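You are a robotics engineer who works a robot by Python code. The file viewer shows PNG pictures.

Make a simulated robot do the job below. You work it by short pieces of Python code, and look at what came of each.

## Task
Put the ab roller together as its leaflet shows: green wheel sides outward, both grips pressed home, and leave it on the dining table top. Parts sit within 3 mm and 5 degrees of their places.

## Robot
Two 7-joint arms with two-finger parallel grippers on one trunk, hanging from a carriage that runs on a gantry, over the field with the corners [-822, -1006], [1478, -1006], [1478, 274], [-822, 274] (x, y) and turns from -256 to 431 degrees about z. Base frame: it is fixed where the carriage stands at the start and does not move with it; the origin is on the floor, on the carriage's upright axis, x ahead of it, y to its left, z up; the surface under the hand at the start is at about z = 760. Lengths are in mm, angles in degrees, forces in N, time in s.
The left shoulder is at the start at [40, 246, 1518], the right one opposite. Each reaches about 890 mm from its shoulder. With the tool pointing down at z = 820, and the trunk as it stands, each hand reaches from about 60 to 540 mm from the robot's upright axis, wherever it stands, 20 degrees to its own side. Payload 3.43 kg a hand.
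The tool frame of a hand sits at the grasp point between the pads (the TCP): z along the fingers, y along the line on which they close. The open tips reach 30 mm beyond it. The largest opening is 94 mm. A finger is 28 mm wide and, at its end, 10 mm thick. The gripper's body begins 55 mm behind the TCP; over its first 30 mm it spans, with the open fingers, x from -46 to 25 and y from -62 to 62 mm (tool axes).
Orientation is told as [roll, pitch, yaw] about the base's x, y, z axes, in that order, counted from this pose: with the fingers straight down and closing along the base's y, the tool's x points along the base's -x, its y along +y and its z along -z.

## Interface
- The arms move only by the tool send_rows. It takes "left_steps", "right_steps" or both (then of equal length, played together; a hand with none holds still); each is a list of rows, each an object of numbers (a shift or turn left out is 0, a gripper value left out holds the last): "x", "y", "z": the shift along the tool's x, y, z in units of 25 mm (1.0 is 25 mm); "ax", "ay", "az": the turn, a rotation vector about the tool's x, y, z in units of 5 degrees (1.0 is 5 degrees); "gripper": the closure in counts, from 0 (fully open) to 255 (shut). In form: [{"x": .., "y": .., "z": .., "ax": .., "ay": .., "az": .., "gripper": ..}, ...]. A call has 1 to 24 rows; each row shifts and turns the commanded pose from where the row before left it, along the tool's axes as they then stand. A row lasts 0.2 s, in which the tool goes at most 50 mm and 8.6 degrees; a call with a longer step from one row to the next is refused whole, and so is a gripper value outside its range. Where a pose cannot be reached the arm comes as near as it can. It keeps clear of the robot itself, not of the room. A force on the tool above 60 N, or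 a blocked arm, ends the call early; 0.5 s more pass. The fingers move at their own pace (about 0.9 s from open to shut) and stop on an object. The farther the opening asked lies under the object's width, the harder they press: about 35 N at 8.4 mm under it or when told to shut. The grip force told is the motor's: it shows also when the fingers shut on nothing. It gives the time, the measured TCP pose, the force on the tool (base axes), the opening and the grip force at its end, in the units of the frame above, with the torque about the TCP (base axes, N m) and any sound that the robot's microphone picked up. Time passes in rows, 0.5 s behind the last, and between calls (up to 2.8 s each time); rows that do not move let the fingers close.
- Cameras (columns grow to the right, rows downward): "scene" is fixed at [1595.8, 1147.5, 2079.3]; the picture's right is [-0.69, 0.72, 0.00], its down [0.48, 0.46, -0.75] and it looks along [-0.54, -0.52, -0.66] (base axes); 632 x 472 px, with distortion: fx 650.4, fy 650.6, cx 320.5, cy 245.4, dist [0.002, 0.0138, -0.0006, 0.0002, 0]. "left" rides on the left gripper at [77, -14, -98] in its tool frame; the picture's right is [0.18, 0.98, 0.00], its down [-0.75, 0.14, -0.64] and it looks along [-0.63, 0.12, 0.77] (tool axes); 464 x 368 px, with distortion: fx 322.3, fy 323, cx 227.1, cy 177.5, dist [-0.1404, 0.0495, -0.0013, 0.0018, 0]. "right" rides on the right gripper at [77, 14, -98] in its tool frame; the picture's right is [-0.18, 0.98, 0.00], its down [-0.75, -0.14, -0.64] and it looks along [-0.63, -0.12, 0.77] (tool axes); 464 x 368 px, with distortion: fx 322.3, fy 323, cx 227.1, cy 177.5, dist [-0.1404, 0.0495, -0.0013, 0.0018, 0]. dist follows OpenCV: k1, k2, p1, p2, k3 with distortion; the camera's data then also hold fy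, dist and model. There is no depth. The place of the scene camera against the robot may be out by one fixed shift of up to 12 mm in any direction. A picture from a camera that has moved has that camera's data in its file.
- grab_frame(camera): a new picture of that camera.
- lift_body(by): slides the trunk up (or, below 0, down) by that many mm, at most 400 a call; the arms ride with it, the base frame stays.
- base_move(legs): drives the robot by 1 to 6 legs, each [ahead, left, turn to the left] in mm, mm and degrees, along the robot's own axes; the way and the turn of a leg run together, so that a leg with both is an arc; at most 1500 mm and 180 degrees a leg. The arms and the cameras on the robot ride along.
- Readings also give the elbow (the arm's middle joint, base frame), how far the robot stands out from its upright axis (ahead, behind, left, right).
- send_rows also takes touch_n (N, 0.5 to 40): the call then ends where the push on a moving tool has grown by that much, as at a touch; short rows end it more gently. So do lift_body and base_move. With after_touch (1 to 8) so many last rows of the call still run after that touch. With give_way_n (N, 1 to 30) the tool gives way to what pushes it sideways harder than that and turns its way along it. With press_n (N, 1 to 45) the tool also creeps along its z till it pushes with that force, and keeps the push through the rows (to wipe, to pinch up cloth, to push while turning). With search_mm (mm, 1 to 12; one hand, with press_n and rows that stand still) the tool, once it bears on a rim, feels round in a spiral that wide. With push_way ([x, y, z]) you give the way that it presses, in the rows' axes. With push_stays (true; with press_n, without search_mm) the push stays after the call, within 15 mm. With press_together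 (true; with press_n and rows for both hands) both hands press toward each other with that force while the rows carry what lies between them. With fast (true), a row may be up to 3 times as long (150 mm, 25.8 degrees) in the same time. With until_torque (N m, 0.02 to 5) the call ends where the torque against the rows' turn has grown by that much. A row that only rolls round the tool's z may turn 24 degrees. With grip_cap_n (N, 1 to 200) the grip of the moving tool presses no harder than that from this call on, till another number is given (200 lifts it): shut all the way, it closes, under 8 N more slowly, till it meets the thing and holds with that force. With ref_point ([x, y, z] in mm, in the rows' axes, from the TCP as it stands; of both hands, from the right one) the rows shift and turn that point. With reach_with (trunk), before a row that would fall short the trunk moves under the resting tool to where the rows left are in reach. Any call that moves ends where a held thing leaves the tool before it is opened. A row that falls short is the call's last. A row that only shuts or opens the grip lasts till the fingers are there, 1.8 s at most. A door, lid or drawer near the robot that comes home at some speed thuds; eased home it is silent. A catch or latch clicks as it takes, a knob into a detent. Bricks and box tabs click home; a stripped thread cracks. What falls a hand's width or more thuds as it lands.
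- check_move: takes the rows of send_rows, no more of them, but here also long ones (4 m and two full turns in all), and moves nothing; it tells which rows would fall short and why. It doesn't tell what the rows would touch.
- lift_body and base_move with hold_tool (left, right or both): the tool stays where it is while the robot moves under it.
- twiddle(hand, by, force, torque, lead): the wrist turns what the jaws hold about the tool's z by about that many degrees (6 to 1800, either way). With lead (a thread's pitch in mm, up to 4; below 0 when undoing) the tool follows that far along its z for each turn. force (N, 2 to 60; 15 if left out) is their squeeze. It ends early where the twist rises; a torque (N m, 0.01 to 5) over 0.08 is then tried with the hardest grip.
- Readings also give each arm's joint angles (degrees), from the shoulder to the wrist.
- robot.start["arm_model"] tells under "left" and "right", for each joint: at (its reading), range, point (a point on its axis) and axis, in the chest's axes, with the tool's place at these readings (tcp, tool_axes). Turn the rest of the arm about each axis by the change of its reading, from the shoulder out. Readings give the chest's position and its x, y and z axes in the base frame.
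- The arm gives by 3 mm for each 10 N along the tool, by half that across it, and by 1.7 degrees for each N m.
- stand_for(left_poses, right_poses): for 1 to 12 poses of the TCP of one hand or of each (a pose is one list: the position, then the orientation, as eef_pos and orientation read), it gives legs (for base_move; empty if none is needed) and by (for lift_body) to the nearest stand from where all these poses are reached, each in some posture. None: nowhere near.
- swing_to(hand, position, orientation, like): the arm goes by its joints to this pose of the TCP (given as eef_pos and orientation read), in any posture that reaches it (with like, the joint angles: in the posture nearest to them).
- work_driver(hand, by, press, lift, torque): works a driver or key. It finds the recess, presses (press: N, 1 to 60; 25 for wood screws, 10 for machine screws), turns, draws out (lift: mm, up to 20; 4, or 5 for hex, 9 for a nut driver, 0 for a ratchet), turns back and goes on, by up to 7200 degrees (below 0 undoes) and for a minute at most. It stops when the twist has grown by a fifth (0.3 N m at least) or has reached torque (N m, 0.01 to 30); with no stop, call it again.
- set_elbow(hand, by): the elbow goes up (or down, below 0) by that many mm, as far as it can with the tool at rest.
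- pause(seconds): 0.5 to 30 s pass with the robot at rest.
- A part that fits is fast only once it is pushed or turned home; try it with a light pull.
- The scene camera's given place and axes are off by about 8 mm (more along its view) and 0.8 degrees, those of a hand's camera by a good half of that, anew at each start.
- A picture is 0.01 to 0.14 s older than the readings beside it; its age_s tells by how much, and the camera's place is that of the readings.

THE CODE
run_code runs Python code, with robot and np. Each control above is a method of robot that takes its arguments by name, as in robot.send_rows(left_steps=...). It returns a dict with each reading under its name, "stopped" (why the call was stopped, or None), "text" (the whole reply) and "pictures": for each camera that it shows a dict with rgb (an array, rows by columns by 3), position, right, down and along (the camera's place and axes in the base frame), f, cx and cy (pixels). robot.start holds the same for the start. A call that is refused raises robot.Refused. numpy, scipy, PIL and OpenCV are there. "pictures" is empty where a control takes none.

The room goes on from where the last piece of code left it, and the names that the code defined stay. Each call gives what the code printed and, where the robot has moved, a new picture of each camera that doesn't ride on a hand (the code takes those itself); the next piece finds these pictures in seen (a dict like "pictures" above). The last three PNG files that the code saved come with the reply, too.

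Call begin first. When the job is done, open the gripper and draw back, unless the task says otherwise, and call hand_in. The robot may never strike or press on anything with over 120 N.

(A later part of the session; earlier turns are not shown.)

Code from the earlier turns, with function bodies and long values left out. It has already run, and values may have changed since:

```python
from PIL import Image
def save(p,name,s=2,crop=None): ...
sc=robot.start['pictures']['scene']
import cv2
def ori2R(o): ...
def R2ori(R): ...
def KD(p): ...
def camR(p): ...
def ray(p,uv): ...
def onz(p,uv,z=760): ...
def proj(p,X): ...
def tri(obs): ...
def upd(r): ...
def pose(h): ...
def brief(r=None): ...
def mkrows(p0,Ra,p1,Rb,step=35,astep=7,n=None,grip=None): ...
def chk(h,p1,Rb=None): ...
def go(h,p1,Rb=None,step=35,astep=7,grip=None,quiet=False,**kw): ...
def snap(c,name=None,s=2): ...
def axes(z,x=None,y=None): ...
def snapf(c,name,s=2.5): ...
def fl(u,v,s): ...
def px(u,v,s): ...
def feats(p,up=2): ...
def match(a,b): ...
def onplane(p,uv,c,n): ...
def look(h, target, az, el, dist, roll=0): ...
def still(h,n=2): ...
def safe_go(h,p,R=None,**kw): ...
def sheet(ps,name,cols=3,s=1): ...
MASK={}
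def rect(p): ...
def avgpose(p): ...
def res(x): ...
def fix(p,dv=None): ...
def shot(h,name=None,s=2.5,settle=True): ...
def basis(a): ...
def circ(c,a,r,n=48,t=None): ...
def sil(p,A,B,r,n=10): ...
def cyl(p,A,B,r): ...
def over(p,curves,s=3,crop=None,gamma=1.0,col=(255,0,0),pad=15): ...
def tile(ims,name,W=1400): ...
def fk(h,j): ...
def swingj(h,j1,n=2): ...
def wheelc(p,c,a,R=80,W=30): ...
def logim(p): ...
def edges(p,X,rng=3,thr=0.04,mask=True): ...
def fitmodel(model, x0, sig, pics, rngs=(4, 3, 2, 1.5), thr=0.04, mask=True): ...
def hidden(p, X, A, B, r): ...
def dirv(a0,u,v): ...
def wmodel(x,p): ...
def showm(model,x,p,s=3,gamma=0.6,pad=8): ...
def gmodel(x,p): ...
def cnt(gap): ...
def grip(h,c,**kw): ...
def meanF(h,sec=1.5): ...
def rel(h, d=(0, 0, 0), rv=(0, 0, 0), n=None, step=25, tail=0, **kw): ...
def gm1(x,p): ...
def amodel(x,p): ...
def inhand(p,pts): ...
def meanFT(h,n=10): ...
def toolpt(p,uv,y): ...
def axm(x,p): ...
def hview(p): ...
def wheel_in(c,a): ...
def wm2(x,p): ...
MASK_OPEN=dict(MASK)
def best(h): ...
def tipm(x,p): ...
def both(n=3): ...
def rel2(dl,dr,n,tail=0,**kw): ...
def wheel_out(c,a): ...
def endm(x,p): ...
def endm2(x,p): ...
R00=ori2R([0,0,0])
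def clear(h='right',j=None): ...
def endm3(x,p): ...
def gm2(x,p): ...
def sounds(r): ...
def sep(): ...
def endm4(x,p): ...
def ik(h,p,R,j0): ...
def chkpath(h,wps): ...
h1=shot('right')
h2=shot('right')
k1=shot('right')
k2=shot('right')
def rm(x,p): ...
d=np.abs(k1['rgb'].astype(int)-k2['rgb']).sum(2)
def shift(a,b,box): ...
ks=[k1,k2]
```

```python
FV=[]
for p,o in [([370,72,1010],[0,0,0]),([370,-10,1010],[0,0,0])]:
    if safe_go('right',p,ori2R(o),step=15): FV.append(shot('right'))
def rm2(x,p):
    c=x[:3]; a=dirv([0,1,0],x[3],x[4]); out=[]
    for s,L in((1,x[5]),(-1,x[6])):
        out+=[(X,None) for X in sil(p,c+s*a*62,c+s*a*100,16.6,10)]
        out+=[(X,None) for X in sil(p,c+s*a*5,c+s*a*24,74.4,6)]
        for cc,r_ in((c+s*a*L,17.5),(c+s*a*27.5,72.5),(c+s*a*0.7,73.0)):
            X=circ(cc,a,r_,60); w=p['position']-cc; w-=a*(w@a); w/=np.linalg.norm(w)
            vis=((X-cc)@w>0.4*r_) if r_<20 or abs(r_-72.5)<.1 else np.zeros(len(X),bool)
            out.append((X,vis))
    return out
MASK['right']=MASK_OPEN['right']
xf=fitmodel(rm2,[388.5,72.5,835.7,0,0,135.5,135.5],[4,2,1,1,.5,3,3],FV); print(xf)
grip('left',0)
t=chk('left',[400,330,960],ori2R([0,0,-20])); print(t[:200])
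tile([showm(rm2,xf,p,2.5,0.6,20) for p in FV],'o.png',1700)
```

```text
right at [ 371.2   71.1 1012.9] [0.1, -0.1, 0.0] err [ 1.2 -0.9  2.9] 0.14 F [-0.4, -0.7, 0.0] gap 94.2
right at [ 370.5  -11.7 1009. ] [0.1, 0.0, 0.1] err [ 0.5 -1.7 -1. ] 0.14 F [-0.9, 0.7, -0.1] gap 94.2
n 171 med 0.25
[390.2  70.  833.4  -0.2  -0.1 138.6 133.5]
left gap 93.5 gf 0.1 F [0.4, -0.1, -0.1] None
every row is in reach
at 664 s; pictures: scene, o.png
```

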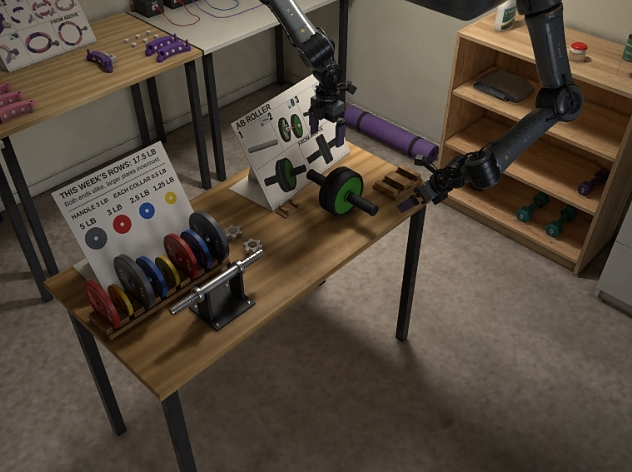

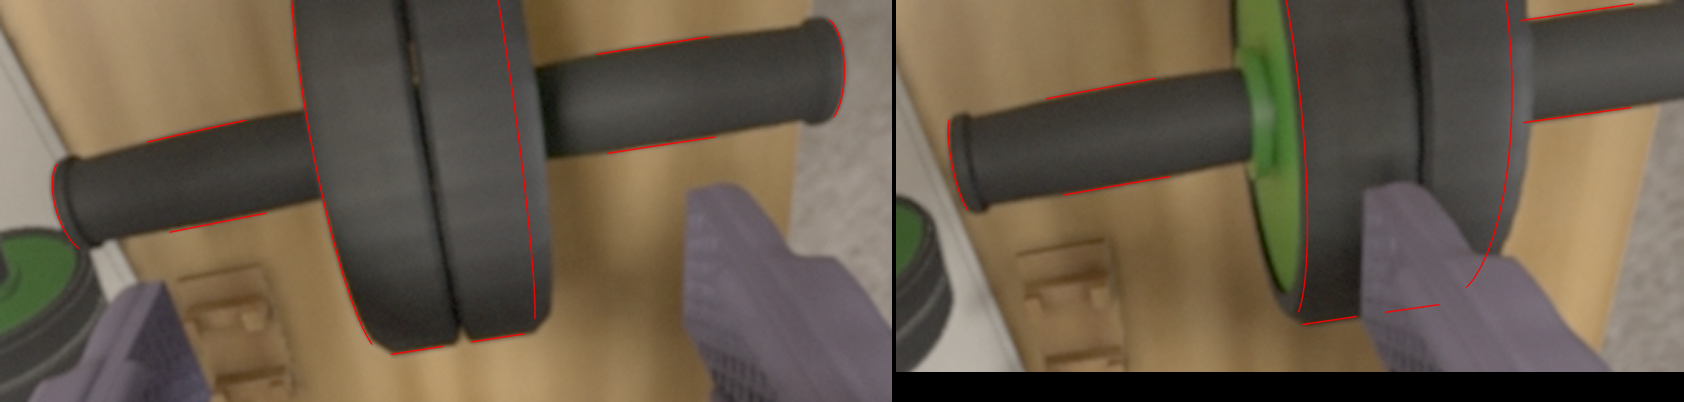

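```python
if safe_go('right',[370,150,1010],R00,step=15): fb=shot('right')
safe_go('right',[330,-30,1050],R00,step=15)
safe_go('left',[400,340,980],ori2R([0,0,-20]),step=15,astep=6)
s1=snap('scene')
d=np.abs(cv2.GaussianBlur(s1['rgb'],(0,0),1).astype(int)-cv2.GaussianBlur(sc['rgb'],(0,0),1)).max(2)
Image.fromarray(np.hstack([s1['rgb'],np.repeat(np.clip(d*5,0,255).astype(np.uint8)[...,None],3,2)])).save('d.png')
tile([over(fb,[],3,(0,0,464,180),0.6)],'o.png'); save(s1,'sc.png',6,(260,130,440,260)); brief()
```

```text
right at [ 370.3  151.3 1010.2] [0.0, 0.0, 0.1] err [0.3 1.3 0.2] 0.1 F [-0.5, 0.5, 0.4] gap 94.2
right at [ 330.3  -30.3 1050.4] [-0.1, 0.0, -0.3] err [ 0.3 -0.3  0.4] 0.32 F [-0.8, 0.2, -0.6] gap 94.2
left at [399.  339.3 980.4] [0.1, 0.0, -20.0] err [-1.  -0.7  0.4] 0.1 F [0.0, -0.9, 0.5] gap 93.5
t=674.4 stopped=None
 left: p=[399.0, 339.3, 980.4] o=[0.1, 0.0, -20.0] F=[0.0, -0.9, 0.5] T=[0.03, 0.02, 0.0] gap=93.5 gf=0.0 j=[47.3, 42.1, -79.6, 99.7, -74.6, -33.5, 120.0]
 right: p=[330.2, -30.1, 1052.1] o=[-0.1, 0.0, -0.3] F=[0.2, -0.3, -0.3] T=[-0.02, -0.01, 0.03] gap=94.2 gf=0.1 j=[70.2, 39.8, -104.8, 121.8, -74.1, -27.2, 170.5]
at 674 s; pictures: scene, d.png, o.png, sc.png
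```

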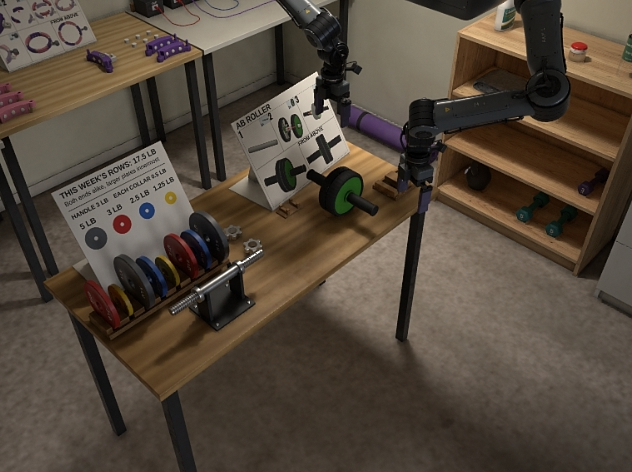

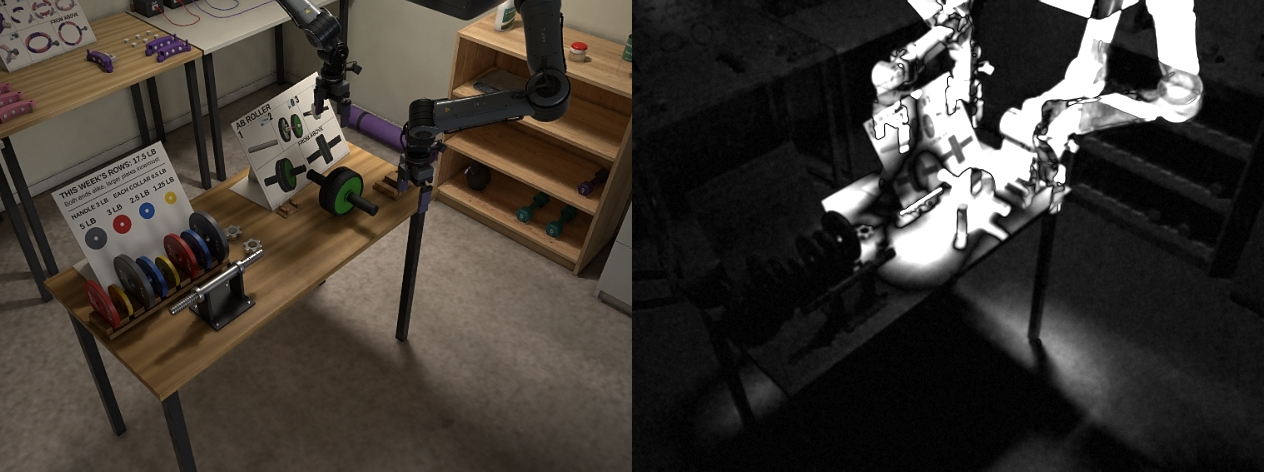

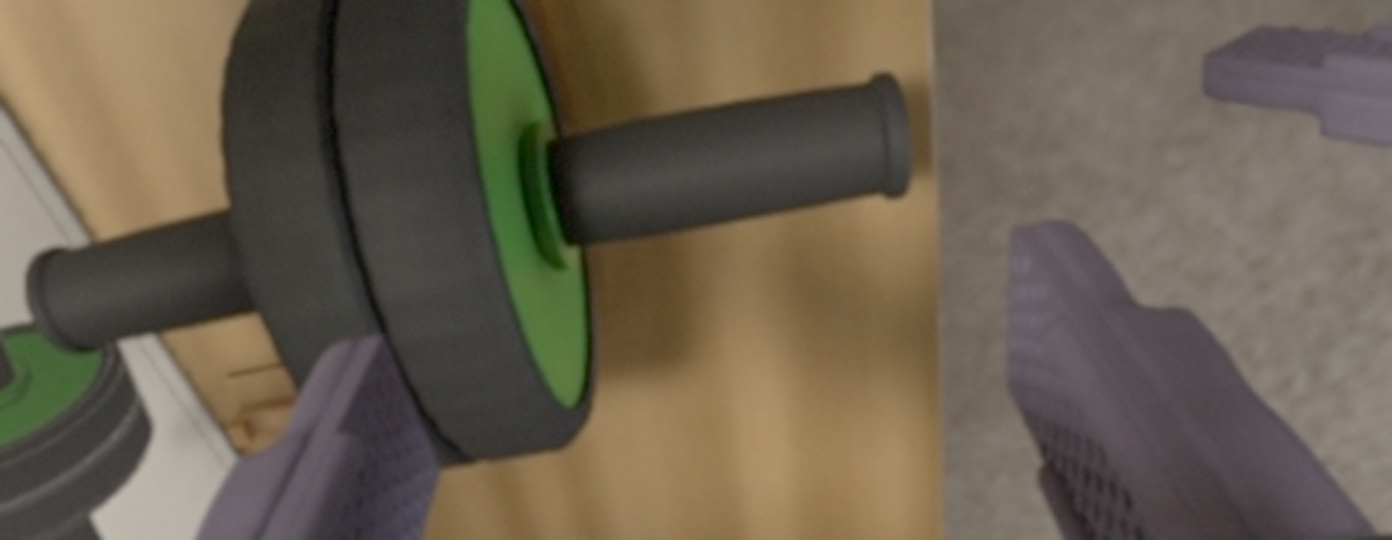

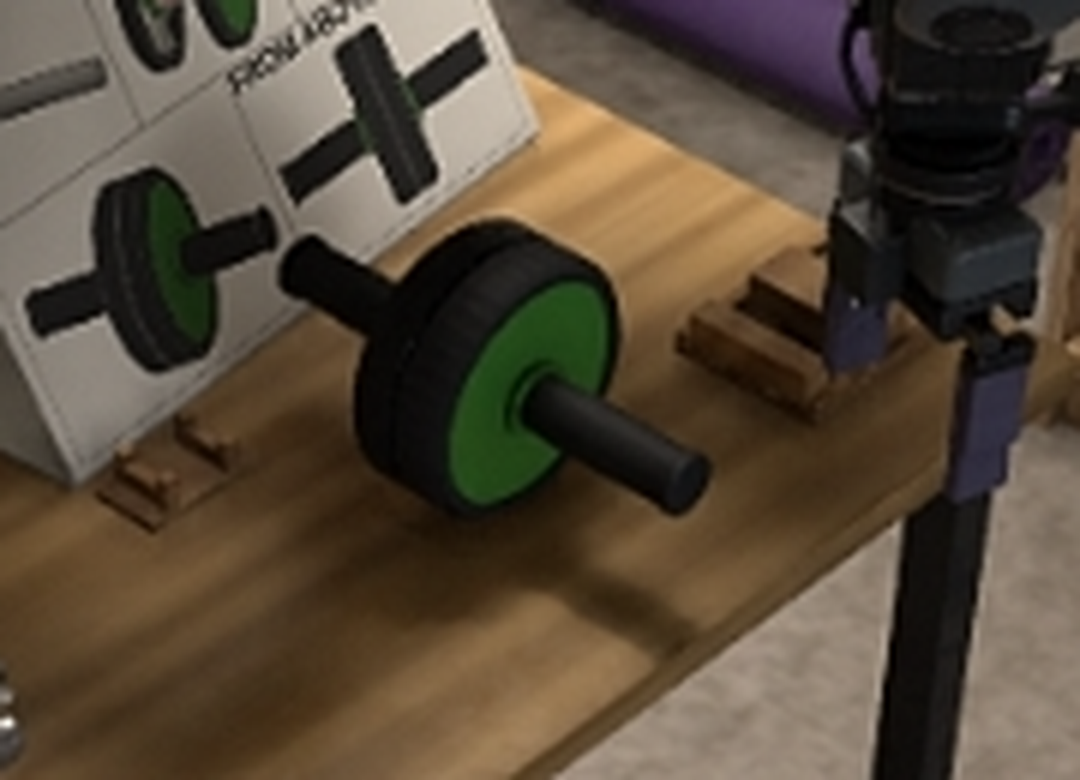

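Request:
hand_in()

```text
Handed in.
```

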